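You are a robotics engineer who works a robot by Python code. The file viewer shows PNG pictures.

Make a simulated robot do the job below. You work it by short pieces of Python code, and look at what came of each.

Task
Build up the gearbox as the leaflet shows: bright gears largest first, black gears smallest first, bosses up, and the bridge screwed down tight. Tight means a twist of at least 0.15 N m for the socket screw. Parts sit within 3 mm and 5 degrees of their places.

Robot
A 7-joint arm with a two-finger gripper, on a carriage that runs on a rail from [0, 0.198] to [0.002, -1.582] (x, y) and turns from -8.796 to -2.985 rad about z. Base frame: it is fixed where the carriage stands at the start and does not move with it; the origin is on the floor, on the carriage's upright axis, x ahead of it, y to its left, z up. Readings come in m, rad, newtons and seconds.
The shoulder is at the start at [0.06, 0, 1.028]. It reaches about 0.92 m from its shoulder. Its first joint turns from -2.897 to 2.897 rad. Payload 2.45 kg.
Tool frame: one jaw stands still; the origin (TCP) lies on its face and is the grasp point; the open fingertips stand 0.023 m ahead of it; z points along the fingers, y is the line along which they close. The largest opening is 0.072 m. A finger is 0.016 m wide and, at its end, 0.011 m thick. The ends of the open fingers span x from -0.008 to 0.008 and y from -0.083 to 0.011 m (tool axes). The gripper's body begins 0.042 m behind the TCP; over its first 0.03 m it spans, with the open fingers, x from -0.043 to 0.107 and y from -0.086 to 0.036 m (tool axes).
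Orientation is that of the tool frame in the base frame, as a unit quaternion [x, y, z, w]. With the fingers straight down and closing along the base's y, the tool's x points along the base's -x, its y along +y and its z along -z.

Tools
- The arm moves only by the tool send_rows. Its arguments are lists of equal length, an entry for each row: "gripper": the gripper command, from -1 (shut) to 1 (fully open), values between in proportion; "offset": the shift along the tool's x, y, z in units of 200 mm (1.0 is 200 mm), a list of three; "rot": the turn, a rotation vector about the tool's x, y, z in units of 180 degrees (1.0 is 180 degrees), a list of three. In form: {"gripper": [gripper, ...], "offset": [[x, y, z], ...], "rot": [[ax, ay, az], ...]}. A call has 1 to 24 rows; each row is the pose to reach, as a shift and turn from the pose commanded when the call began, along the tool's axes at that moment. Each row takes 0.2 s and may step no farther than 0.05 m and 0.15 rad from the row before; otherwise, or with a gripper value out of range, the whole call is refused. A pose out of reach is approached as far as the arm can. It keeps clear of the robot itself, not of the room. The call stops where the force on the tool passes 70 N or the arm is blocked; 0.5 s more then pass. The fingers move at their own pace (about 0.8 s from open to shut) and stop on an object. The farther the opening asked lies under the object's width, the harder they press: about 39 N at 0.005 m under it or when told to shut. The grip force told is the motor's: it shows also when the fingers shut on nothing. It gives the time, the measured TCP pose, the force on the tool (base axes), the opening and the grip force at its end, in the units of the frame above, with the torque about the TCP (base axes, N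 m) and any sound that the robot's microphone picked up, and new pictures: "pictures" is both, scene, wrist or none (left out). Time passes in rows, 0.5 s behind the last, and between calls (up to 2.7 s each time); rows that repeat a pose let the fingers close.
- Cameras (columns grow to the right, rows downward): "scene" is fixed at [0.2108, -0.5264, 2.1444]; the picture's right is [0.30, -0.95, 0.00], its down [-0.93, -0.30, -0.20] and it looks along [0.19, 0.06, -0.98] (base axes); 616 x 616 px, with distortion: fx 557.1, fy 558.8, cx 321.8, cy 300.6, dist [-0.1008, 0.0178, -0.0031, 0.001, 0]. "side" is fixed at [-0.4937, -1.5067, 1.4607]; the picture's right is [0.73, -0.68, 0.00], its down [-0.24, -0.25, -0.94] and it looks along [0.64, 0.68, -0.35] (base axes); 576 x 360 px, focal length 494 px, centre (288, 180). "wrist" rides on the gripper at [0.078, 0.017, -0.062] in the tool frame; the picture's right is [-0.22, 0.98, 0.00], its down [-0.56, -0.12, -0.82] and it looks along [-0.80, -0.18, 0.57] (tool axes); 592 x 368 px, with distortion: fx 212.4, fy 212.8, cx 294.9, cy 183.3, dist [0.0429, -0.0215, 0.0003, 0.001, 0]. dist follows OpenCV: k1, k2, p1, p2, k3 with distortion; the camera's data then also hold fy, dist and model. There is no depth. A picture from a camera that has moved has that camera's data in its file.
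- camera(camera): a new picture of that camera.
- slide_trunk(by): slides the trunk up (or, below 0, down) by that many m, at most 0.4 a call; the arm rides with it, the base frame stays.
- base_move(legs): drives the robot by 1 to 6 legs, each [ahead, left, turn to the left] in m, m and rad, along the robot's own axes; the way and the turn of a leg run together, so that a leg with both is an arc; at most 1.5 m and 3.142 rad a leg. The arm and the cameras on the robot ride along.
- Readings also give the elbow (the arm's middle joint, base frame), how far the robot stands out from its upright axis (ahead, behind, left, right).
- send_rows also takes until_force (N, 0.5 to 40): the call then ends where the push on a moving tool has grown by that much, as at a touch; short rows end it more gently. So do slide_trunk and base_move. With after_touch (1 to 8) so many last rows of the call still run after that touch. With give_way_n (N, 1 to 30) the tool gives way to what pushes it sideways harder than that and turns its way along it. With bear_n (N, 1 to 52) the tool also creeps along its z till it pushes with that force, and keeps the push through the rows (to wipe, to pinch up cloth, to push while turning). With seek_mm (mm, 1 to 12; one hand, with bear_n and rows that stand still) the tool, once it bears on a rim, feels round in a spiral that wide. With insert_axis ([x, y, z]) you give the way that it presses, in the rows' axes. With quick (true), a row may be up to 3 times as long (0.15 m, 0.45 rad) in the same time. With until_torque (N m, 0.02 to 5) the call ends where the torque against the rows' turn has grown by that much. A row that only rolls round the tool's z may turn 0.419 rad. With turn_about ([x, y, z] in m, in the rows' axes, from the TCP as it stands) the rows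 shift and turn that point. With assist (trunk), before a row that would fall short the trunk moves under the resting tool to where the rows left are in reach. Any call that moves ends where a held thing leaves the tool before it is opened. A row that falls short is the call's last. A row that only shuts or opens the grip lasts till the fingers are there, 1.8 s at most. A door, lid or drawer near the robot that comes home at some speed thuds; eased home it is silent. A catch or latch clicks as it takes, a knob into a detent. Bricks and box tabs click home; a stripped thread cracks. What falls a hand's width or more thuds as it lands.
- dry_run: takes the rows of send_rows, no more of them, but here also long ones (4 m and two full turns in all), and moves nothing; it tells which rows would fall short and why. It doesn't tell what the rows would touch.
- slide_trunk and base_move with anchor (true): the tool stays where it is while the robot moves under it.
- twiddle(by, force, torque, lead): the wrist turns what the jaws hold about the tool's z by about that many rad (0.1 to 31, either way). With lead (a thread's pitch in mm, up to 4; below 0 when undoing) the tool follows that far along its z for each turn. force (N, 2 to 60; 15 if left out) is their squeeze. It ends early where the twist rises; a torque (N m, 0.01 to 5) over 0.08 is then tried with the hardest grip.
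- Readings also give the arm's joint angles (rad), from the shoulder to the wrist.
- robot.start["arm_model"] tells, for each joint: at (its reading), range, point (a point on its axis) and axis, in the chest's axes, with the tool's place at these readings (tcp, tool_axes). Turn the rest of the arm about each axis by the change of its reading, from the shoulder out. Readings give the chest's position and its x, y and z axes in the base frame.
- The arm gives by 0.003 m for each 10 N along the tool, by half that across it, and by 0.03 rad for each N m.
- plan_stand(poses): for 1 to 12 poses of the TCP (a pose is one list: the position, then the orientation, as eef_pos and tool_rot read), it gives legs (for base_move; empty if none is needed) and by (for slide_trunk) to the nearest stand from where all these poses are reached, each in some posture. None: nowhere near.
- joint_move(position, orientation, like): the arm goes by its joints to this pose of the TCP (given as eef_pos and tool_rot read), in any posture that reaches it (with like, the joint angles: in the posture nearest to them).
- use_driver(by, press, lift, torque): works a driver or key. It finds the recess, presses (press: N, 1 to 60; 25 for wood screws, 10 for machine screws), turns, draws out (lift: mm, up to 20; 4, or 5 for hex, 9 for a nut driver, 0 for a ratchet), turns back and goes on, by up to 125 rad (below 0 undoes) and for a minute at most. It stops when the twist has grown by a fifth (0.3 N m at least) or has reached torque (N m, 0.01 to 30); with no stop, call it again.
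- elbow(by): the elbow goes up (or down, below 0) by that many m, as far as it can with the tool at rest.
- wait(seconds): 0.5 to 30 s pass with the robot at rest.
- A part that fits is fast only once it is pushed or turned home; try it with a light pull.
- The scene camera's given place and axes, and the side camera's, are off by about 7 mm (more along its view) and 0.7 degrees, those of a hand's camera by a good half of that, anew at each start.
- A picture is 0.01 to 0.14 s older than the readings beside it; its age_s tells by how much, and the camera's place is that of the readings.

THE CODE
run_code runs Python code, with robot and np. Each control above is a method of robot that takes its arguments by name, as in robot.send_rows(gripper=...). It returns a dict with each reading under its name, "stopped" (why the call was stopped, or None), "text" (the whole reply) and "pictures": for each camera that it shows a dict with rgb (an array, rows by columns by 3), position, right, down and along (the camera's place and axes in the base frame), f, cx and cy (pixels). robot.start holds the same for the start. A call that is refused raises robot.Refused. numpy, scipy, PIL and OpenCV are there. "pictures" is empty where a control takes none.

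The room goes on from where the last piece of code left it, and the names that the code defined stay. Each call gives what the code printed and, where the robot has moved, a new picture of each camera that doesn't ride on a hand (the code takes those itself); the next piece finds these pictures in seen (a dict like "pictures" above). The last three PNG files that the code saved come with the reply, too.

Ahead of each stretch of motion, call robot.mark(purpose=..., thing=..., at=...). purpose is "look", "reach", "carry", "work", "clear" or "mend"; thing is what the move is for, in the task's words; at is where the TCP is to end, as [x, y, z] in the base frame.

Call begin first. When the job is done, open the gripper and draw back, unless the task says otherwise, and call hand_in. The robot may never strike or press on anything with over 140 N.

Request:
begin()

```text
The code runs in /workdir/runs/start0.
time_s: 0.0
eef_pos: [0.0503, -0.4105, 1.1707]
tool_rot: [0.0, 1.0, 0.0, 0.0]
contact_force: [0.1, 0.4, -0.5]
torque: [-0.01, -0.01, 0.01]
finger_gap: 0.072
grip_force: 0.0
joint angles: [1.222, 0.147, -0.424, 1.777, -0.356, 1.459, -2.084]
elbow: [0.077, -0.0919, 1.4236]
trunk travel left (down, up): [-0.511, 0.079]
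robot x, y, heading: [0.0004, 0.0007, 0.004]
stands out: [0.218, 0.228, 0.408, 1.793]
chest position: [0.0008, -0.0, 1.0281]
chest axes: [[1.0, 0.0, 0.0], [0.0, 1.0, 0.0], [0.0, 0.0, 1.0]]
at 0 s; pictures: scene, side
```

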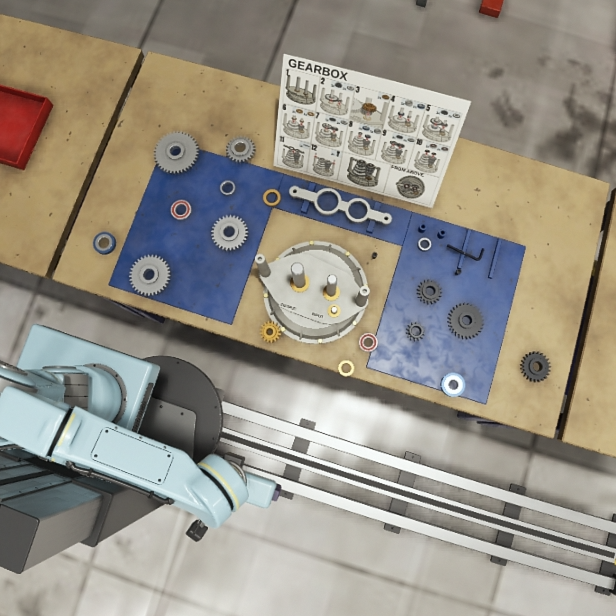

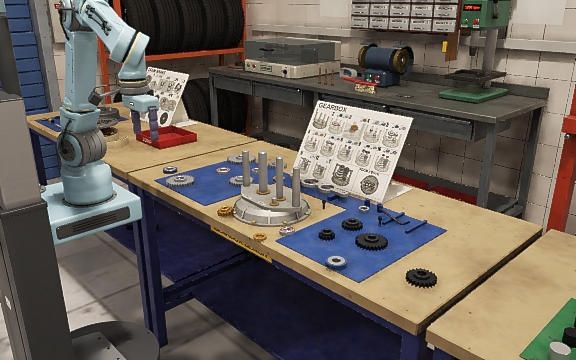

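```python
import cv2, json
from PIL import Image
print(robot.start.keys())
print(robot.start['text'])
print(robot.start['arm_model'])
for k,v in robot.start['pictures'].items():
    print(k, {a:(b if a!='rgb' else b.shape) for a,b in v.items()})
sc=robot.start['pictures']['scene']['rgb']
def crop(im,x0,y0,x1,y1,s,name):
    c=im[y0:y1,x0:x1]
    c=cv2.resize(c,None,fx=s,fy=s,interpolation=cv2.INTER_CUBIC)
    Image.fromarray(c).save(name)
crop(sc,265,45,480,215,6,'leaf.png')
crop(sc,80,120,320,350,5,'left.png')
crop(sc,320,190,570,410,5,'right.png')
```

```text
dict_keys(['stopped', 'text', 'time_s', 'eef_pos', 'tool_rot', 'contact_force', 'torque', 'finger_gap', 'grip_force', 'joint angles', 'elbow', 'trunk travel left (down, up)', 'robot x, y, heading', 'stands out', 'chest position', 'chest axes', 'pictures', 'arm_model'])
time_s: 0.0
eef_pos: [0.0503, -0.4105, 1.1707]
tool_rot: [0.0, 1.0, 0.0, 0.0]
contact_force: [0.1, 0.4, -0.5]
torque: [-0.01, -0.01, 0.01]
finger_gap: 0.072
grip_force: 0.0
joint angles: [1.222, 0.147, -0.424, 1.777, -0.356, 1.459, -2.084]
elbow: [0.077, -0.0919, 1.4236]
trunk travel left (down, up): [-0.511, 0.079]
robot x, y, heading: [0.0004, 0.0007, 0.004]
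stands out: [0.218, 0.228, 0.408, 1.793]
chest position: [0.0008, -0.0, 1.0281]
chest axes: [[1.0, 0.0, 0.0], [0.0, 1.0, 0.0], [0.0, 0.0, 1.0]]
{'at': [1.22156, 0.14661, -0.42481, 1.77727, -0.35692, 1.45997, -2.08445], 'range': [[-2.86234, 2.86234], [-1.46608, 2.05949], [-2.56563, 2.56563], [0.03491, 2.56563], [-2.86234, 2.86234], [-2.86234, 2.86234], [-3.00197, 3.00197]], 'point': [[0.06, 0.0, -0.1684], [0.06, 0.0, 0.0], [0.0661, -0.0167, 0.1205], [0.0773, -0.0935, 0.3964], [0.0695, -0.2038, 0.3979], [0.0502, -0.4107, 0.3245], [0.0502, -0.4107, 0.2545]], 'axis': [[0.0, 0.0, -1.0], [0.9396, 0.3422, 0.0], [0.05, -0.1372, 0.9893], [0.9956, -0.0713, -0.0602], [-0.0874, -0.9388, -0.3331], [0.7542, -0.4255, -0.5001], [0.0001, 0.0, -1.0]], 'slides': [False, False, False, False, False, False, False], 'tcp': [0.0502, -0.4107, 0.1429], 'tool_axes': [[-1.0, 0.0001, -0.0001], [0.0001, 1.0, 0.0], [0.0001, 0.0, -1.0]]}
scene {'position': array([ 0.2108, -0.5264,  2.1444]), 'right': array([ 0.305 , -0.9524,  0.    ]), 'down': array([-0.9338, -0.299 , -0.1967]), 'along': array([ 0.1873,  0.06  , -0.9805]), 'f': 557.1, 'cx': 321.8, 'cy': 300.6, 'fy': 558.8, 'dist': array([-0.1008,  0.0178, -0.0031,  0.001 ,  0.    ]), 'model': 'radial', 'age_s': 0.12, 'rgb': (616, 616, 3)}
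wrist {'position': array([-0.0281, -0.3929,  1.2323]), 'right': array([ 2.180e-01,  9.759e-01, -4.000e-04]), 'down': array([ 0.561 , -0.125 ,  0.8183]), 'along': array([ 0.7986, -0.1786, -0.5748]), 'f': 212.4, 'cx': 294.9, 'cy': 183.3, 'fy': 212.8, 'dist': array([ 0.0429, -0.0215,  0.0003,  0.001 ,  0.    ]), 'model': 'radial', 'age_s': 0.118, 'rgb': (368, 592, 3)}
side {'position': array([-0.4937, -1.5067,  1.4607]), 'right': array([ 0.729 , -0.6846,  0.    ]), 'down': array([-0.2363, -0.2516, -0.9386]), 'along': array([ 0.6425,  0.6842, -0.3451]), 'f': 494.5, 'cx': 288.0, 'cy': 180.0, 'age_s': 0.106, 'rgb': (360, 576, 3)}
at 0 s; pictures: leaf.png, left.png, right.png
```

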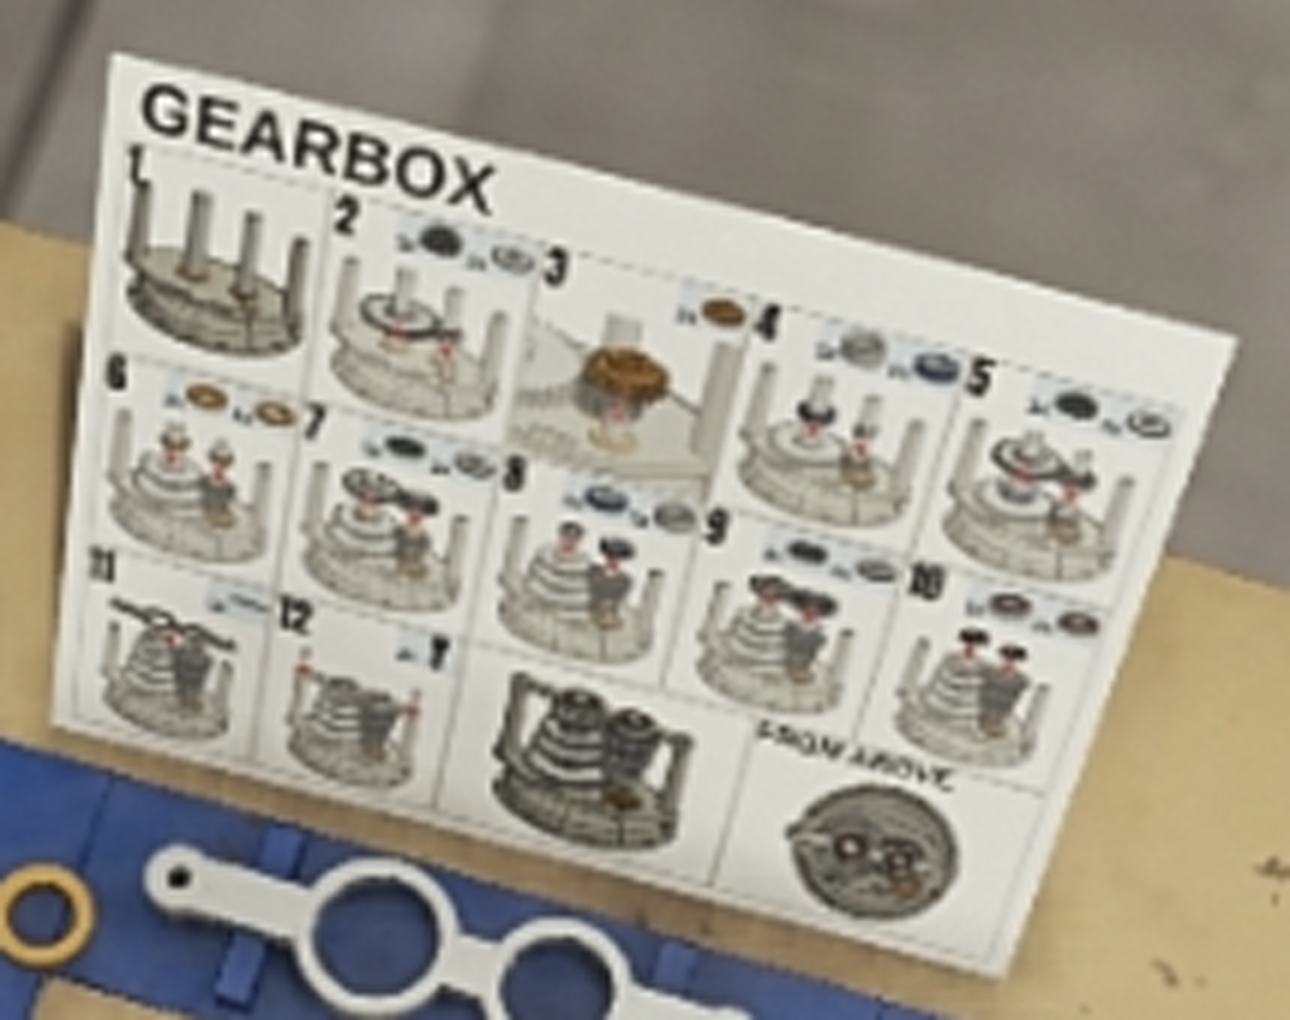

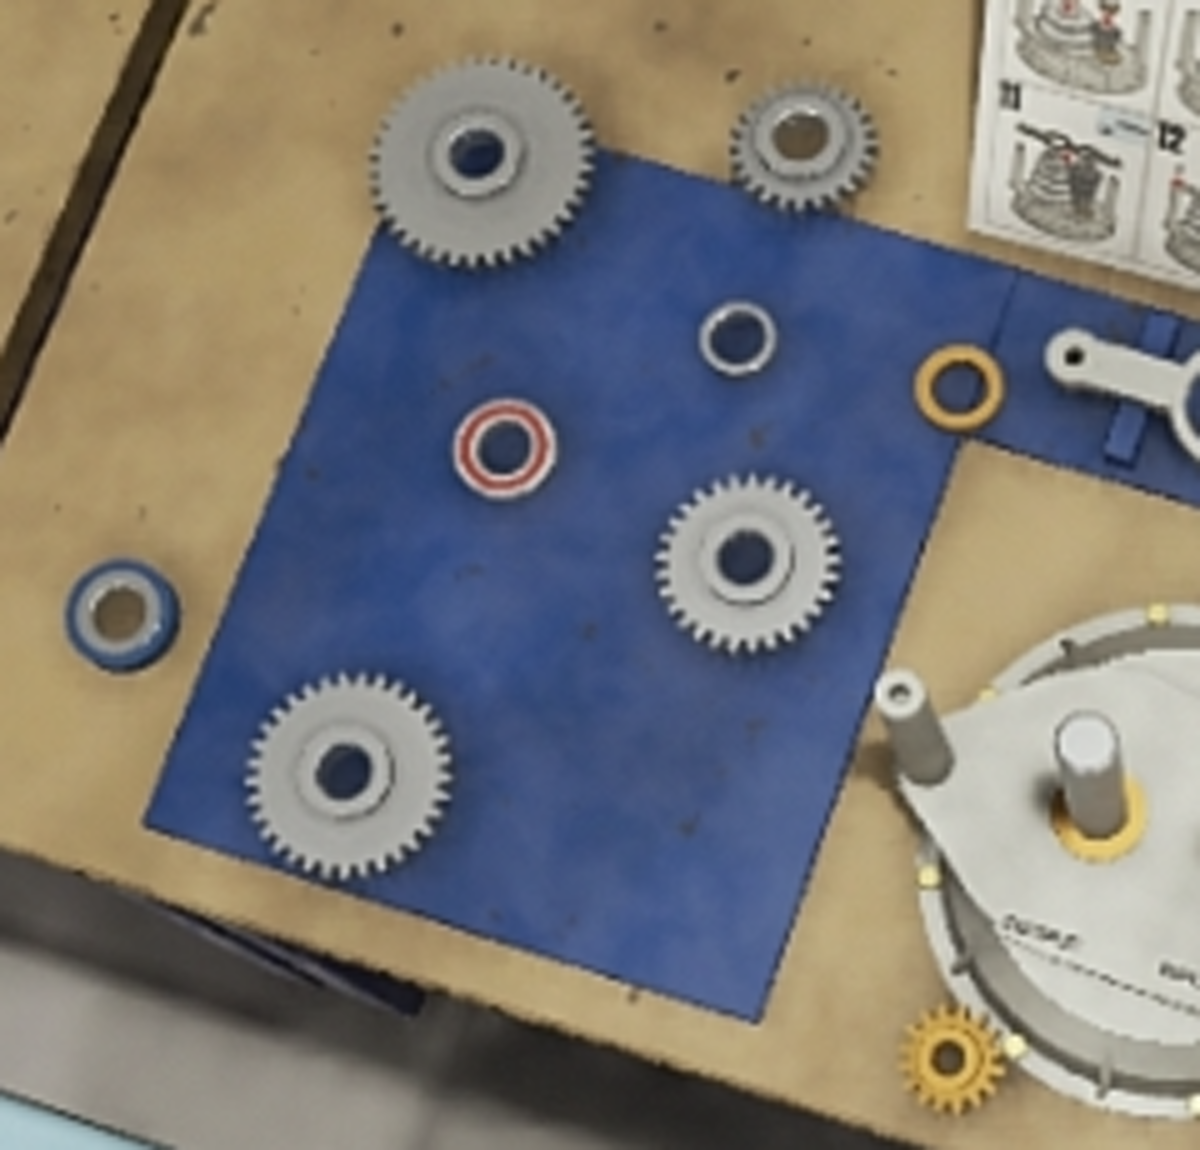

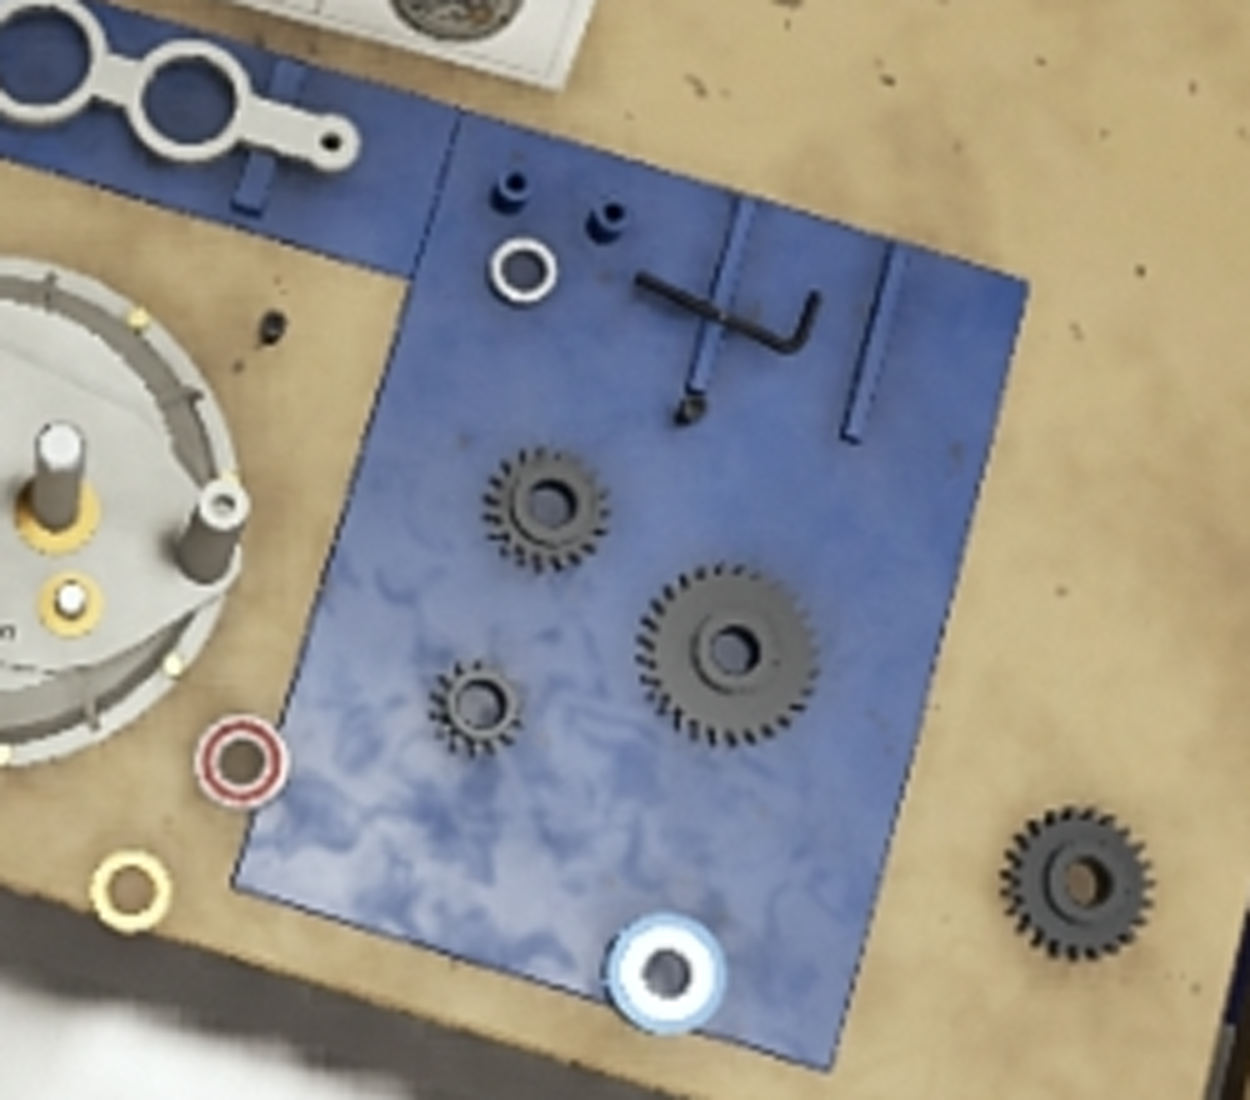

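```python
sd=robot.start['pictures']['side']['rgb']
wr=robot.start['pictures']['wrist']['rgb']
crop(sd,280,90,430,210,8,'leaf2.png')
crop(sd,150,130,460,300,5,'side2.png')
crop(wr,0,0,592,368,2.5,'wr.png')
```

```text
at 0 s; pictures: leaf2.png, side2.png, wr.png
```

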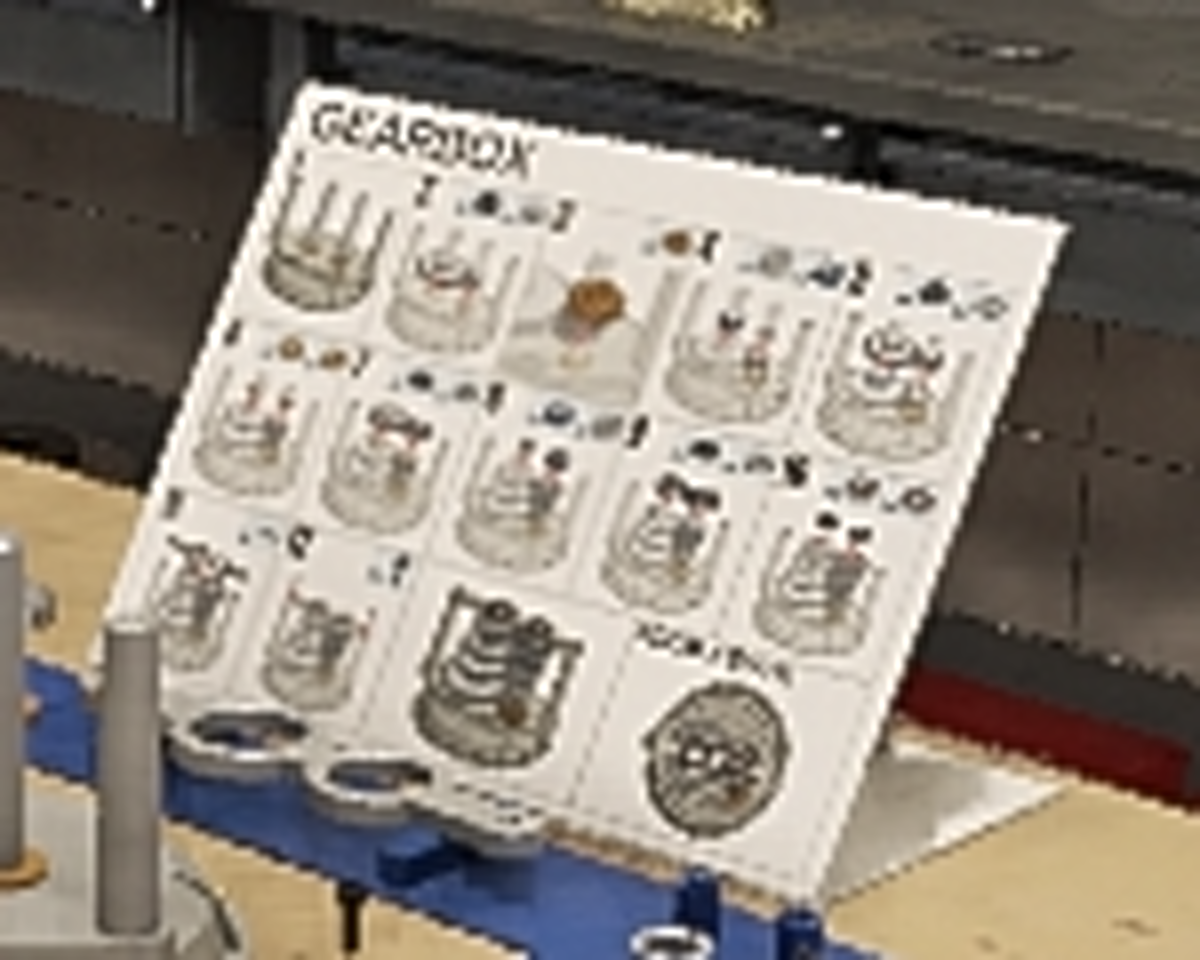

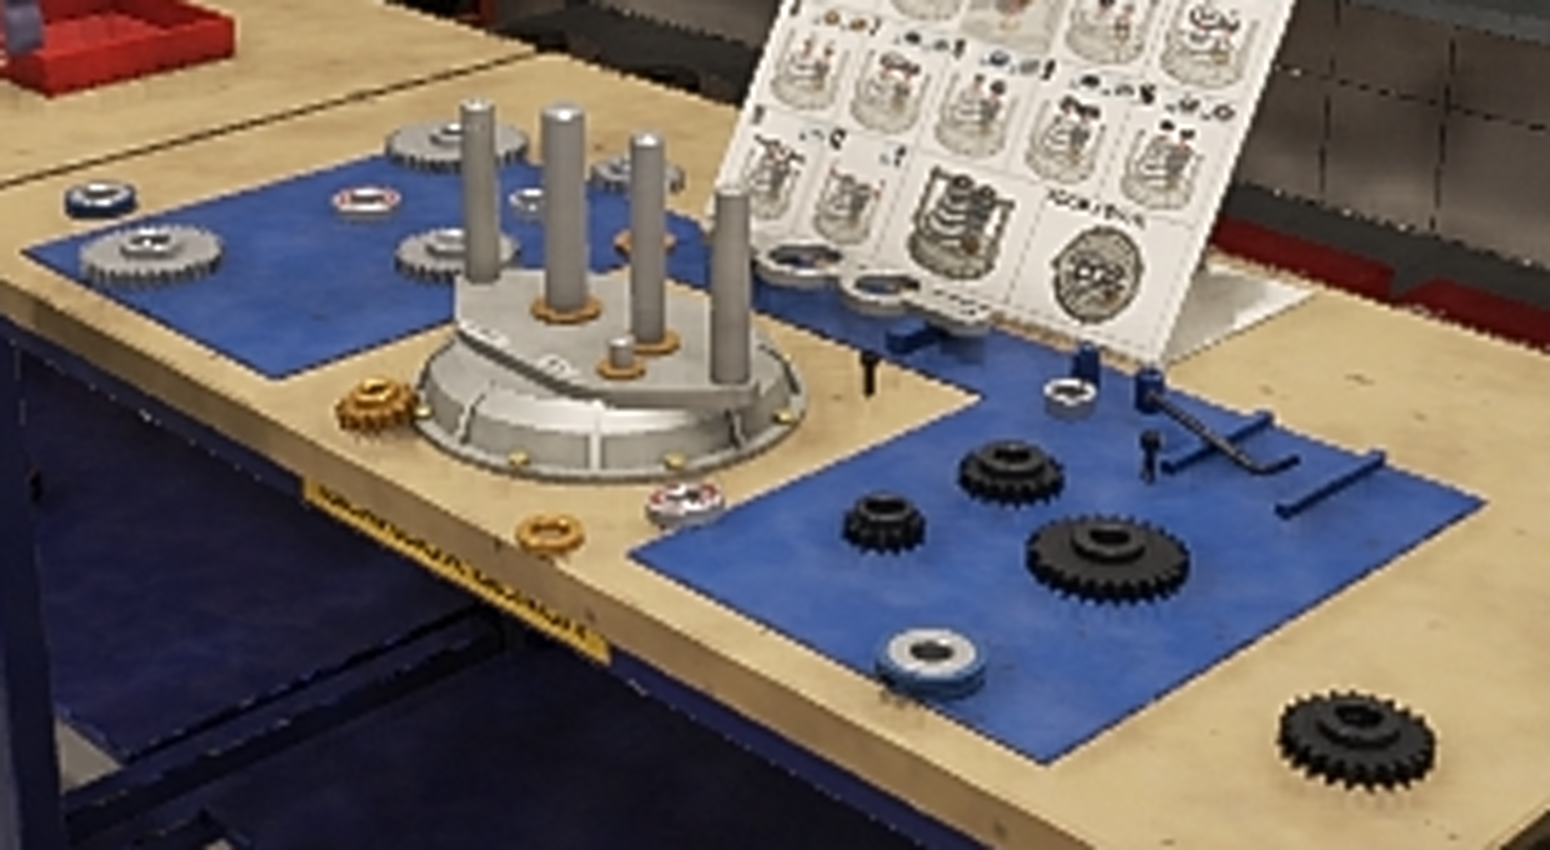

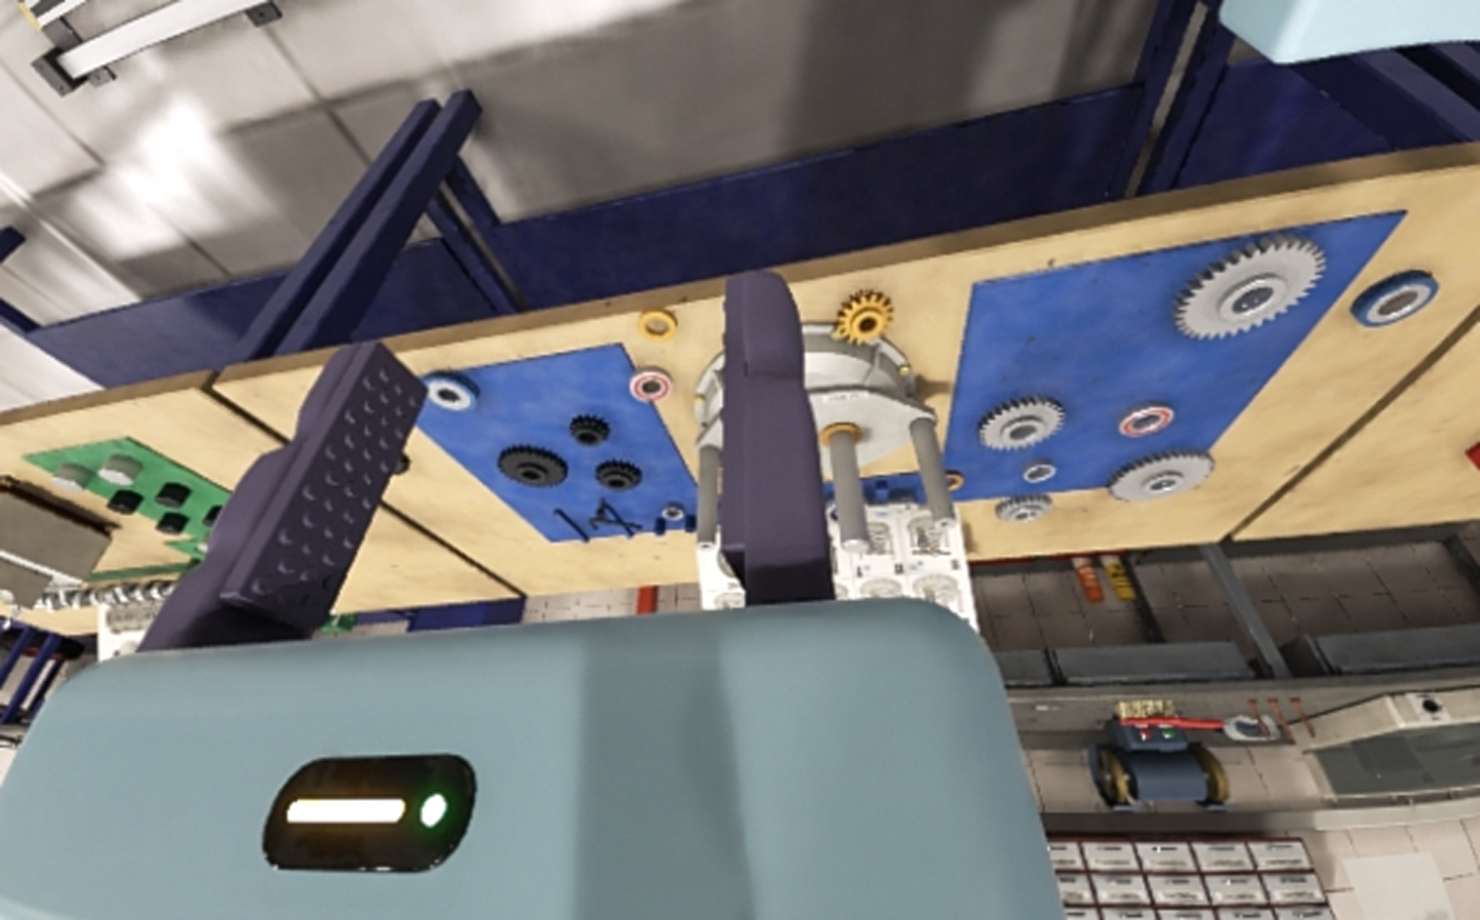

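```python
from scipy.spatial.transform import Rotation as Rot
from scipy.optimize import least_squares
np.set_printoptions(precision=4,suppress=True,linewidth=160)
def camK(c):
    K=np.array([[c['f'],0,c['cx']],[0,c.get('fy',c['f']),c['cy']],[0,0,1.]])
    d=np.array(c.get('dist',np.zeros(5)),float)
    return K,d
def camR(c):
    R=np.array([c['right'],c['down'],c['along']],float)
    u,s,vt=np.linalg.svd(R); return u@vt
def proj(c,P):
    P=np.atleast_2d(np.array(P,float)); K,d=camK(c); R=camR(c)
    Q=(P-c['position'])@R.T
    x=Q[:,0]/Q[:,2]; y=Q[:,1]/Q[:,2]; r2=x*x+y*y
    k=1+d[0]*r2+d[1]*r2*r2+d[4]*r2**3
    xd=x*k+2*d[2]*x*y+d[3]*(r2+2*x*x); yd=y*k+d[2]*(r2+2*y*y)+2*d[3]*x*y
    return np.stack([K[0,0]*xd+K[0,2],K[1,1]*yd+K[1,2]],1)
def rays(c,uv):
    K,d=camK(c); uv=np.array(uv,float).reshape(-1,1,2)
    n=cv2.undistortPointsIter(uv,K,d,None,None,(cv2.TERM_CRITERIA_COUNT|cv2.TERM_CRITERIA_EPS,50,1e-9)).reshape(-1,2)
    D=np.c_[n,np.ones(len(n))]@camR(c)
    return D/np.linalg.norm(D,axis=1,keepdims=True)
def onz(c,uv,z):
    D=rays(c,uv); t=(z-c['position'][2])/D[:,2]
    return c['position']+D*t[:,None]
def tri(obs):
    A=np.zeros((3,3));b=np.zeros(3)
    for c,uv in obs:
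        d=rays(c,[uv])[0]; M=np.eye(3)-np.outer(d,d); A+=M; b+=M@c['position']
    P=np.linalg.solve(A,b)
    return P,[np.round(proj(c,P)[0]-uv,1) for c,uv in obs]
S0=robot.start['pictures']['scene']; D0=robot.start['pictures']['side']; W0=robot.start['pictures']['wrist']
from PIL import ImageDraw
def gcrop(im,x0,y0,x1,y1,s,name,step=10,pts=None,gamma=1.0):
    x0=int(max(0,x0));y0=int(max(0,y0));x1=int(min(im.shape[1],x1));y1=int(min(im.shape[0],y1))
    c=cv2.resize(im[y0:y1,x0:x1],None,fx=s,fy=s,interpolation=cv2.INTER_CUBIC)
    if gamma!=1.0: c=(255*(np.clip(c,0,255)/255.)**gamma).astype(np.uint8)
    I=Image.fromarray(c.astype(np.uint8)); d=ImageDraw.Draw(I)
    for x in range((x0//step+1)*step,x1,step):
        X=(x-x0+0.5)*s-0.5; d.line([X,0,X,8],fill=(255,0,0)); d.text((X+2,8),str(x),fill=(255,0,0))
    for y in range((y0//step+1)*step,y1,step):
        Y=(y-y0+0.5)*s-0.5; d.line([0,Y,8,Y],fill=(255,0,0)); d.text((10,Y-5),str(y),fill=(255,0,0))
    if pts is not None:
        for p in pts:
            X=(p[0]-x0+0.5)*s-0.5;Y=(p[1]-y0+0.5)*s-0.5
            d.ellipse([X-1.2,Y-1.2,X+1.2,Y+1.2],fill=(0,255,0))
    if name: I.save(name)
    return I
def uv(X,Y,x0,y0,s): return np.array([(X+0.5)/s-0.5+x0,(Y+0.5)/s-0.5+y0])
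# mat corners
L=lambda X,Y:uv(X,Y,80,120,5); R_=lambda X,Y:uv(X,Y,320,190,5); Sd=lambda X,Y:uv(X,Y,150,130,5); Wr=lambda X,Y:uv(X,Y,0,0,2.5)
pts={'Lmat_near_left':(L(143,826),Sd(20,249),Wr(1408,210)),
'Lmat_near_right':(L(759,1024),Sd(275,379),Wr(972,283)),
'Rmat_near_left':(R_(232,886),Sd(627,554),Wr(624,343)),
'Rmat_near_right':(R_(831,1071),Sd(1043,766),None),
'Rmat_far_right':(R_(1030,284),Sd(1489,501),Wr(551,542)),
'out_top':(L(1086,738),Sd(563,110),Wr(855,545)),
'in_top':(R_(60,445),Sd(647,139),None),
'postL':(L(899,692),Sd(478,104),Wr(944,523)),
'postR':(R_(224,502),Sd(732,190),Wr(706,546)),
'stub':(R_(71,598),Sd(622,342),None),
'out_wash':(L(1098,818),Sd(566,307),Wr(839,434)),
'stub_wash':(R_(70,603),Sd(621,368),None),
'screw1':(R_(272,325),Sd(869,356),None),
'screw2':(R_(691,407),Sd(1150,436),None),
}
for k,(a,b,c) in pts.items():
    print(k,tri([(S0,a),(D0,b)]), tri([(S0,a),(W0,c)]) if c is not None else '')
gcrop(sc,245,225,385,355,9,'a.png')
gcrop(sd,215,140,335,240,11,'b.png')
gcrop(sd,310,180,460,300,9,'c.png')
```

```text
Lmat_near_left (array([0.3274, 0.0724, 0.8324]), [array([-4.3,  3.3]), array([3.7, 0.2])]) (array([0.3348, 0.083 , 0.8096]), [array([-3.6,  1.3]), array([-6.2,  2.5])])
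Lmat_near_right (array([ 0.3307, -0.2506,  0.829 ]), [array([-4. ,  3.1]), array([ 3.7, -0.1])]) (array([ 0.3439, -0.246 ,  0.7909]), [array([-1.4, -0.2]), array([-1.6,  0.3])])
Rmat_near_left (array([ 0.3344, -0.5871,  0.8278]), [array([-3.7,  2.5]), array([ 3.7, -0.5])]) (array([ 0.3439, -0.5999,  0.791 ]), [array([1.4, 1.5]), array([1.8, 0.4])])
Rmat_near_right (array([ 0.337 , -0.8818,  0.825 ]), [array([-3.9,  2.2]), array([ 4.3, -1. ])]) 
Rmat_far_right (array([ 0.7405, -0.8806,  0.8305]), [array([-2.8,  1.3]), array([ 2.5, -0.9])]) (array([ 0.7518, -0.902 ,  0.8037]), [array([2.5, 2.8]), array([2.2, 0.3])])
out_top (array([ 0.4701, -0.3787,  1.0119]), [array([-4.4,  3. ]), array([ 3.5, -0.5])]) (array([ 0.4841, -0.3836,  0.9902]), [array([0.4, 0.2]), array([0.4, 0. ])])
in_top (array([ 0.4699, -0.4559,  1.0109]), [array([-4.1,  2.8]), array([ 3.4, -0.5])]) 
postL (array([ 0.4685, -0.2947,  0.9972]), [array([-4.2,  2.9]), array([ 3.3, -0.3])]) (array([ 0.4823, -0.2959,  0.9757]), [array([-0.4, -0.1]), array([-0.4, -0. ])])
postR (array([ 0.4711, -0.5283,  0.9963]), [array([-4.1,  2.6]), array([ 3.4, -0.6])]) (array([ 0.4825, -0.5388,  0.9764]), [array([1.5, 1.1]), array([1.5, 0.2])])
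stub (array([ 0.4305, -0.4757,  0.8953]), [array([-3.8,  2.6]), array([ 3.4, -0.5])]) 
out_wash (array([ 0.4671, -0.3802,  0.8806]), [array([-3.6,  2.5]), array([ 3.2, -0.4])]) (array([ 0.4821, -0.3839,  0.848 ]), [array([0.4, 0.2]), array([0.4, 0. ])])
stub_wash (array([ 0.4308, -0.475 ,  0.8781]), [array([-3.9,  2.7]), array([ 3.6, -0.5])]) 
screw1 (array([ 0.5947, -0.5264,  0.8554]), [array([-3.4,  2.1]), array([ 2.9, -0.6])]) 
screw2 (array([ 0.617 , -0.7292,  0.86  ]), [array([-3.2,  1.7]), array([ 2.8, -0.8])])
at 0 s; pictures: a.png, b.png, c.png
```

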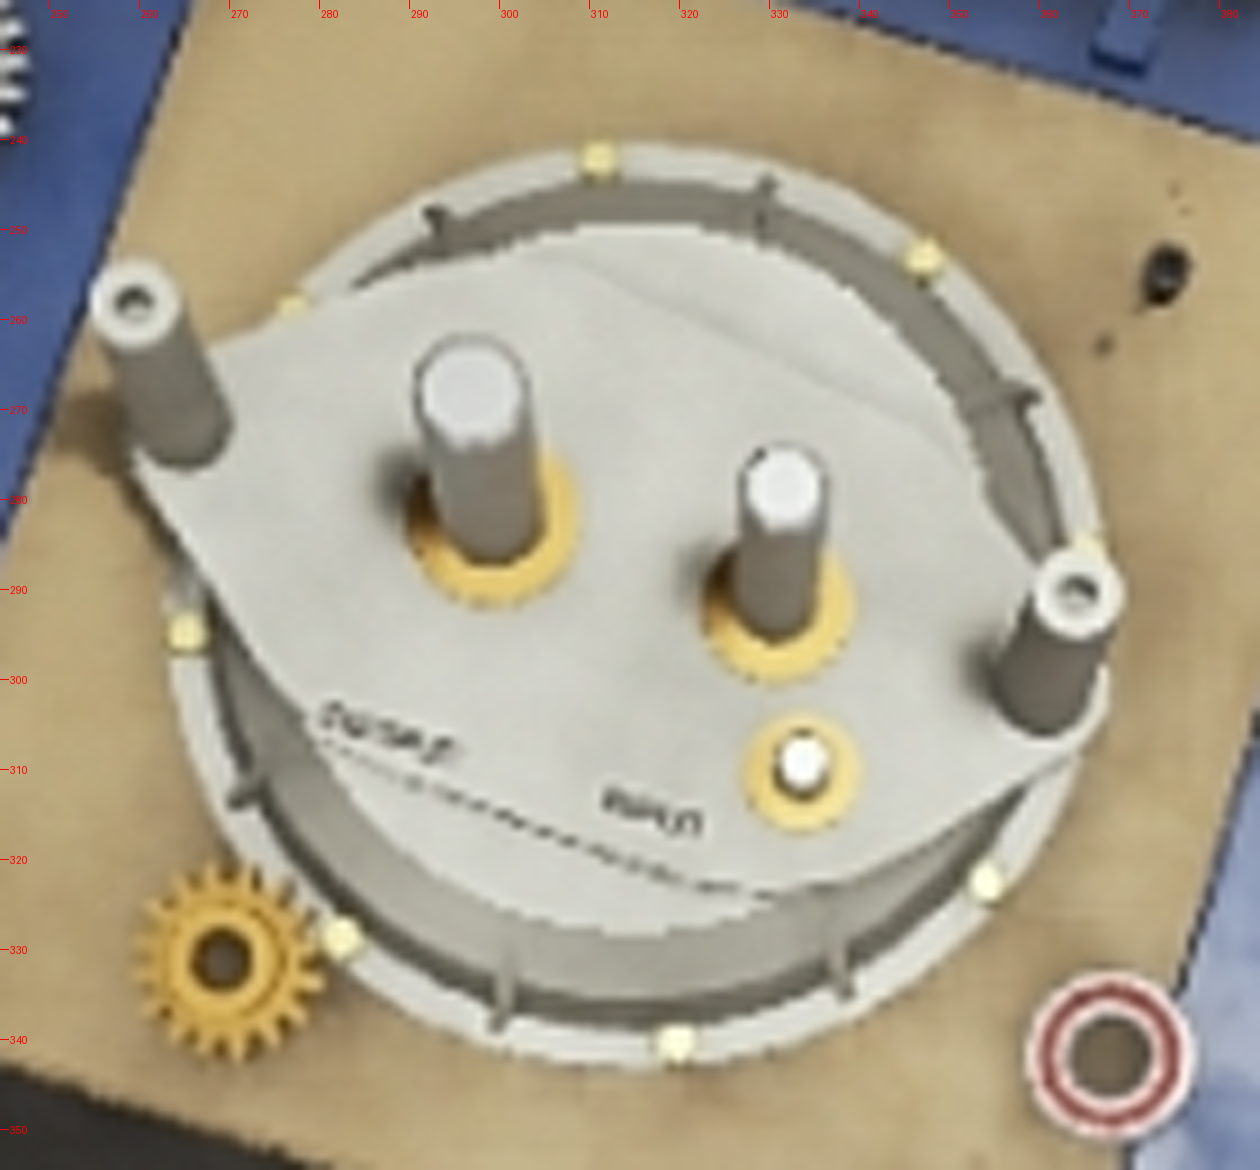

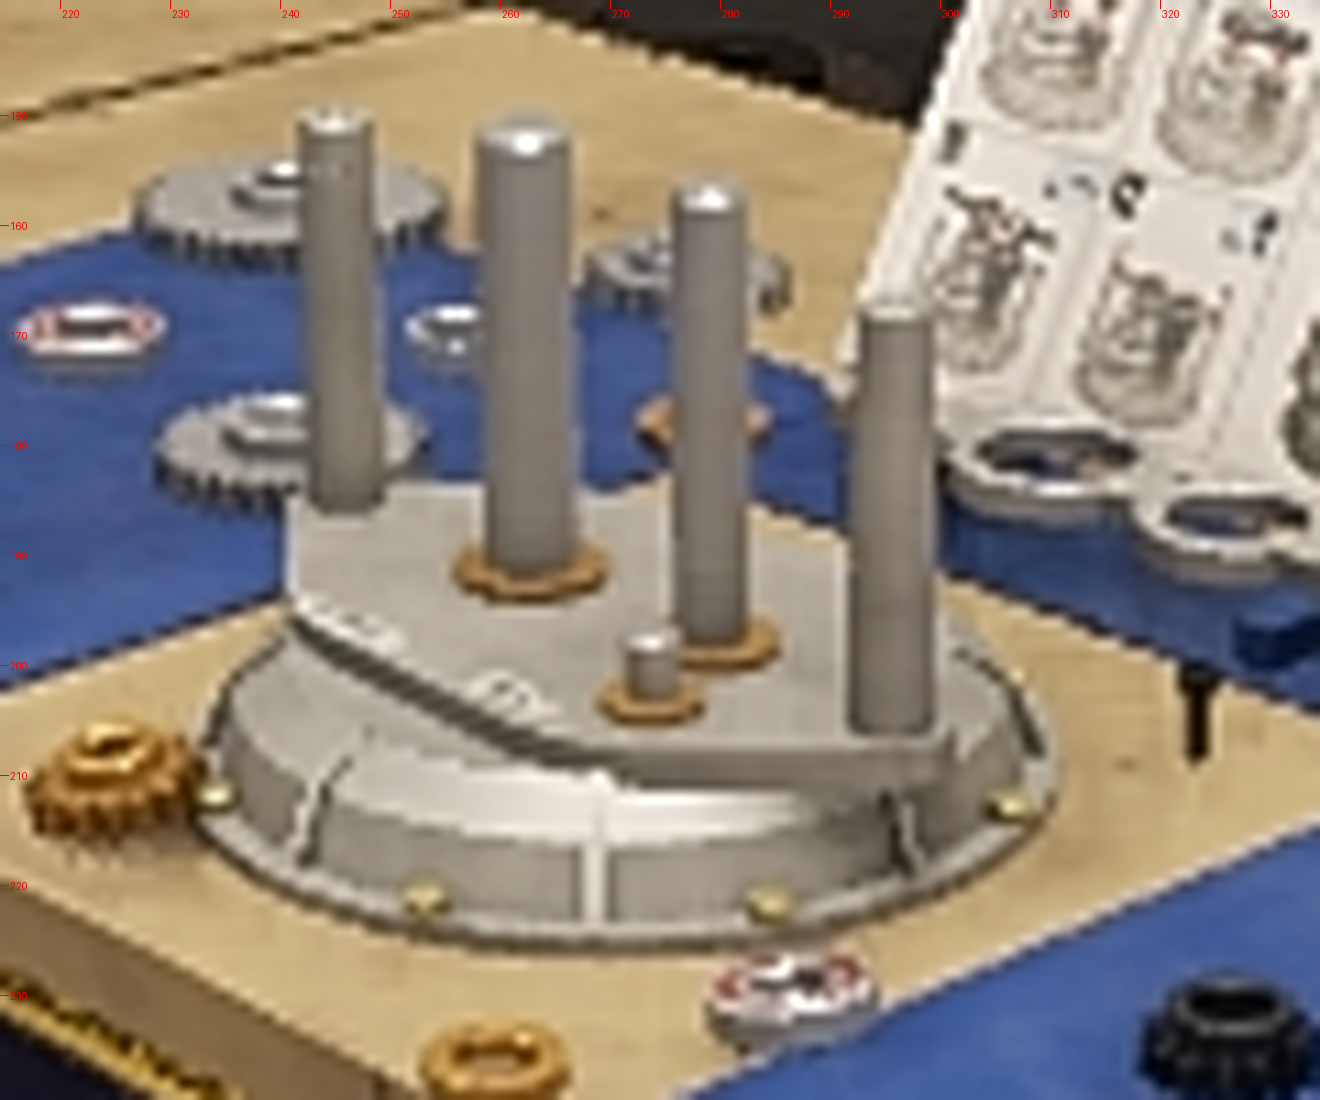

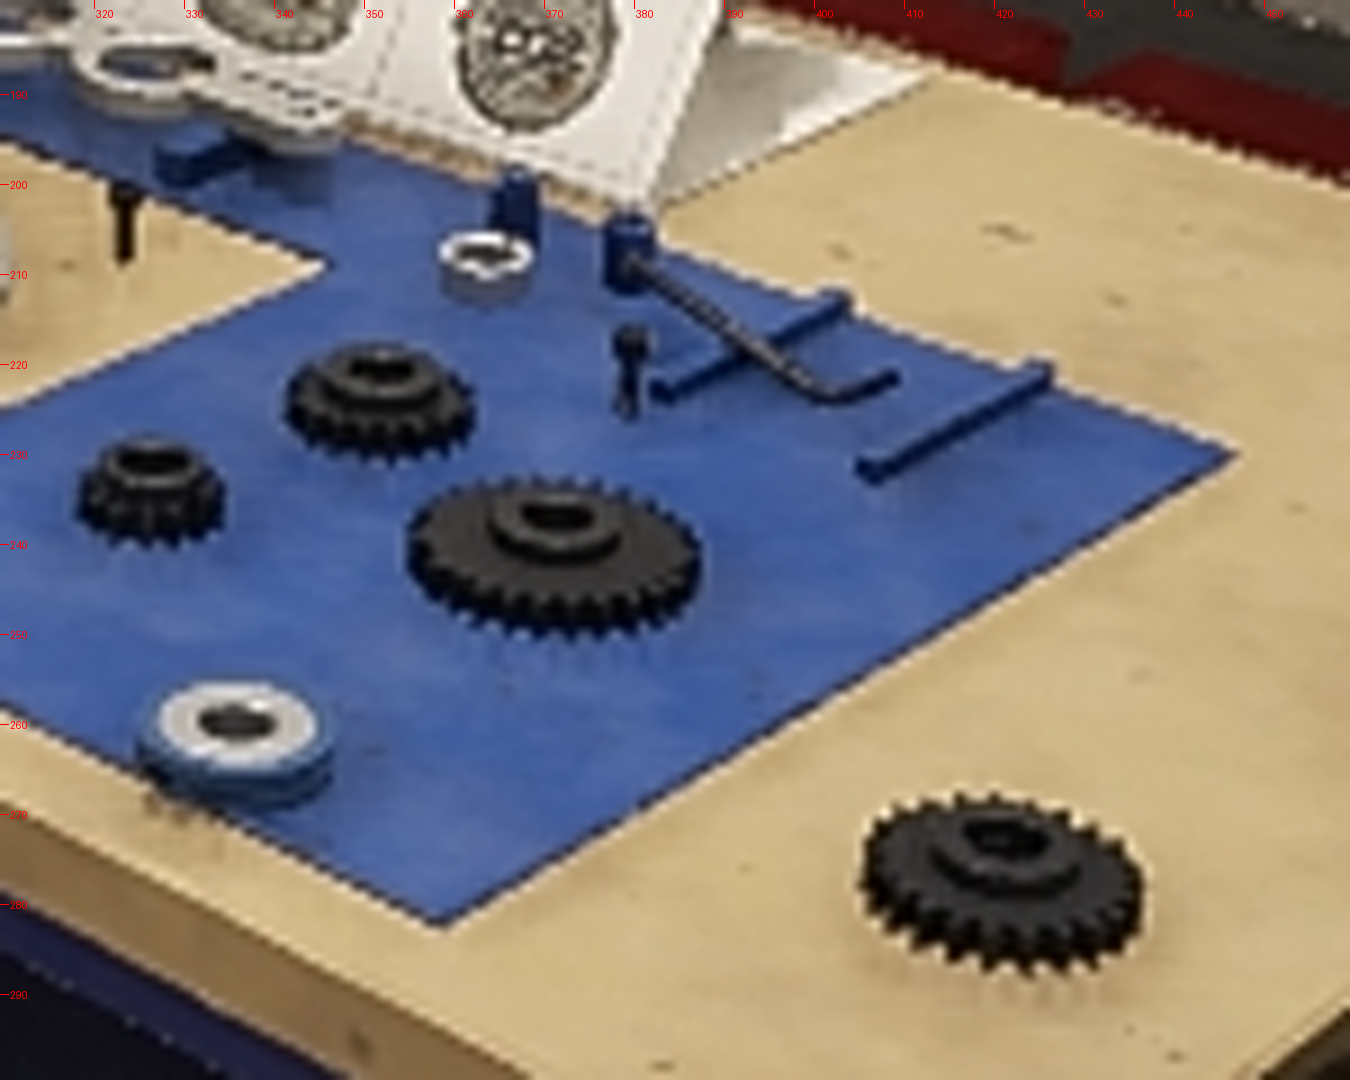

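```python
gcrop(wr,100,90,360,260,6,'a.png')
gcrop(wr,330,70,592,240,6,'b.png')
gcrop(sd,60,0,230,170,7,'c.png')
AM=robot.start['arm_model']
q0=np.array(AM['at']); PT=np.array(AM['point']); AX=np.array(AM['axis']); AX/=np.linalg.norm(AX,axis=1,keepdims=True)
QR=np.array(AM['range'])
def fk(q,full=False):
    R=np.eye(3); p=np.zeros(3); pts=[];axs=[]
    for i in range(7):
        pts.append(R@PT[i]+p); axs.append(R@AX[i])
        Ri=Rot.from_rotvec(AX[i]*(q[i]-q0[i])).as_matrix()
        p=p+R@(PT[i]-Ri@PT[i]); R=R@Ri
    P=R@np.array(AM['tcp'])+p; Rt=R@np.array(AM['tool_axes']).T
    return (P,Rt,np.array(pts),np.array(axs)) if full else (P,Rt)
for q4 in [0.035,0.3,0.6,2.0,2.56]:
    q=q0.copy(); q[3]=q4; _,_,pp,_=fk(q,True); print(q4,np.linalg.norm(pp[5]-pp[1]))
print(fk(np.zeros(7),True))
```

```text
0.035 0.7311928329422168
0.3 0.7333115167943487
0.6 0.7203950512310283
2.0 0.4639615197283364
2.56 0.2932948284604148
(array([0.06  , 0.    , 0.9116]), array([[ 1.    , -0.0002,  0.    ],
       [ 0.0002,  1.    ,  0.    ],
       [-0.    , -0.    ,  1.    ]]), array([[ 0.06  ,  0.    , -0.1684],
       [ 0.06  ,  0.    ,  0.    ],
       [ 0.06  ,  0.    ,  0.1218],
       [ 0.0983,  0.    ,  0.4058],
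       [ 0.0599,  0.0001,  0.5096],
       [ 0.06  ,  0.    ,  0.73  ],
       [ 0.06  ,  0.    ,  0.8   ]]), array([[ 0.    ,  0.    , -1.    ],
       [-0.    ,  1.    ,  0.    ],
       [-0.0001,  0.    ,  1.    ],
       [-0.    ,  1.    , -0.    ],
       [ 0.    , -0.    ,  1.    ],
       [-0.0001,  0.8659,  0.5002],
       [ 0.    ,  0.    ,  1.    ]]))
at 0 s; pictures: a.png, b.png, c.png
```

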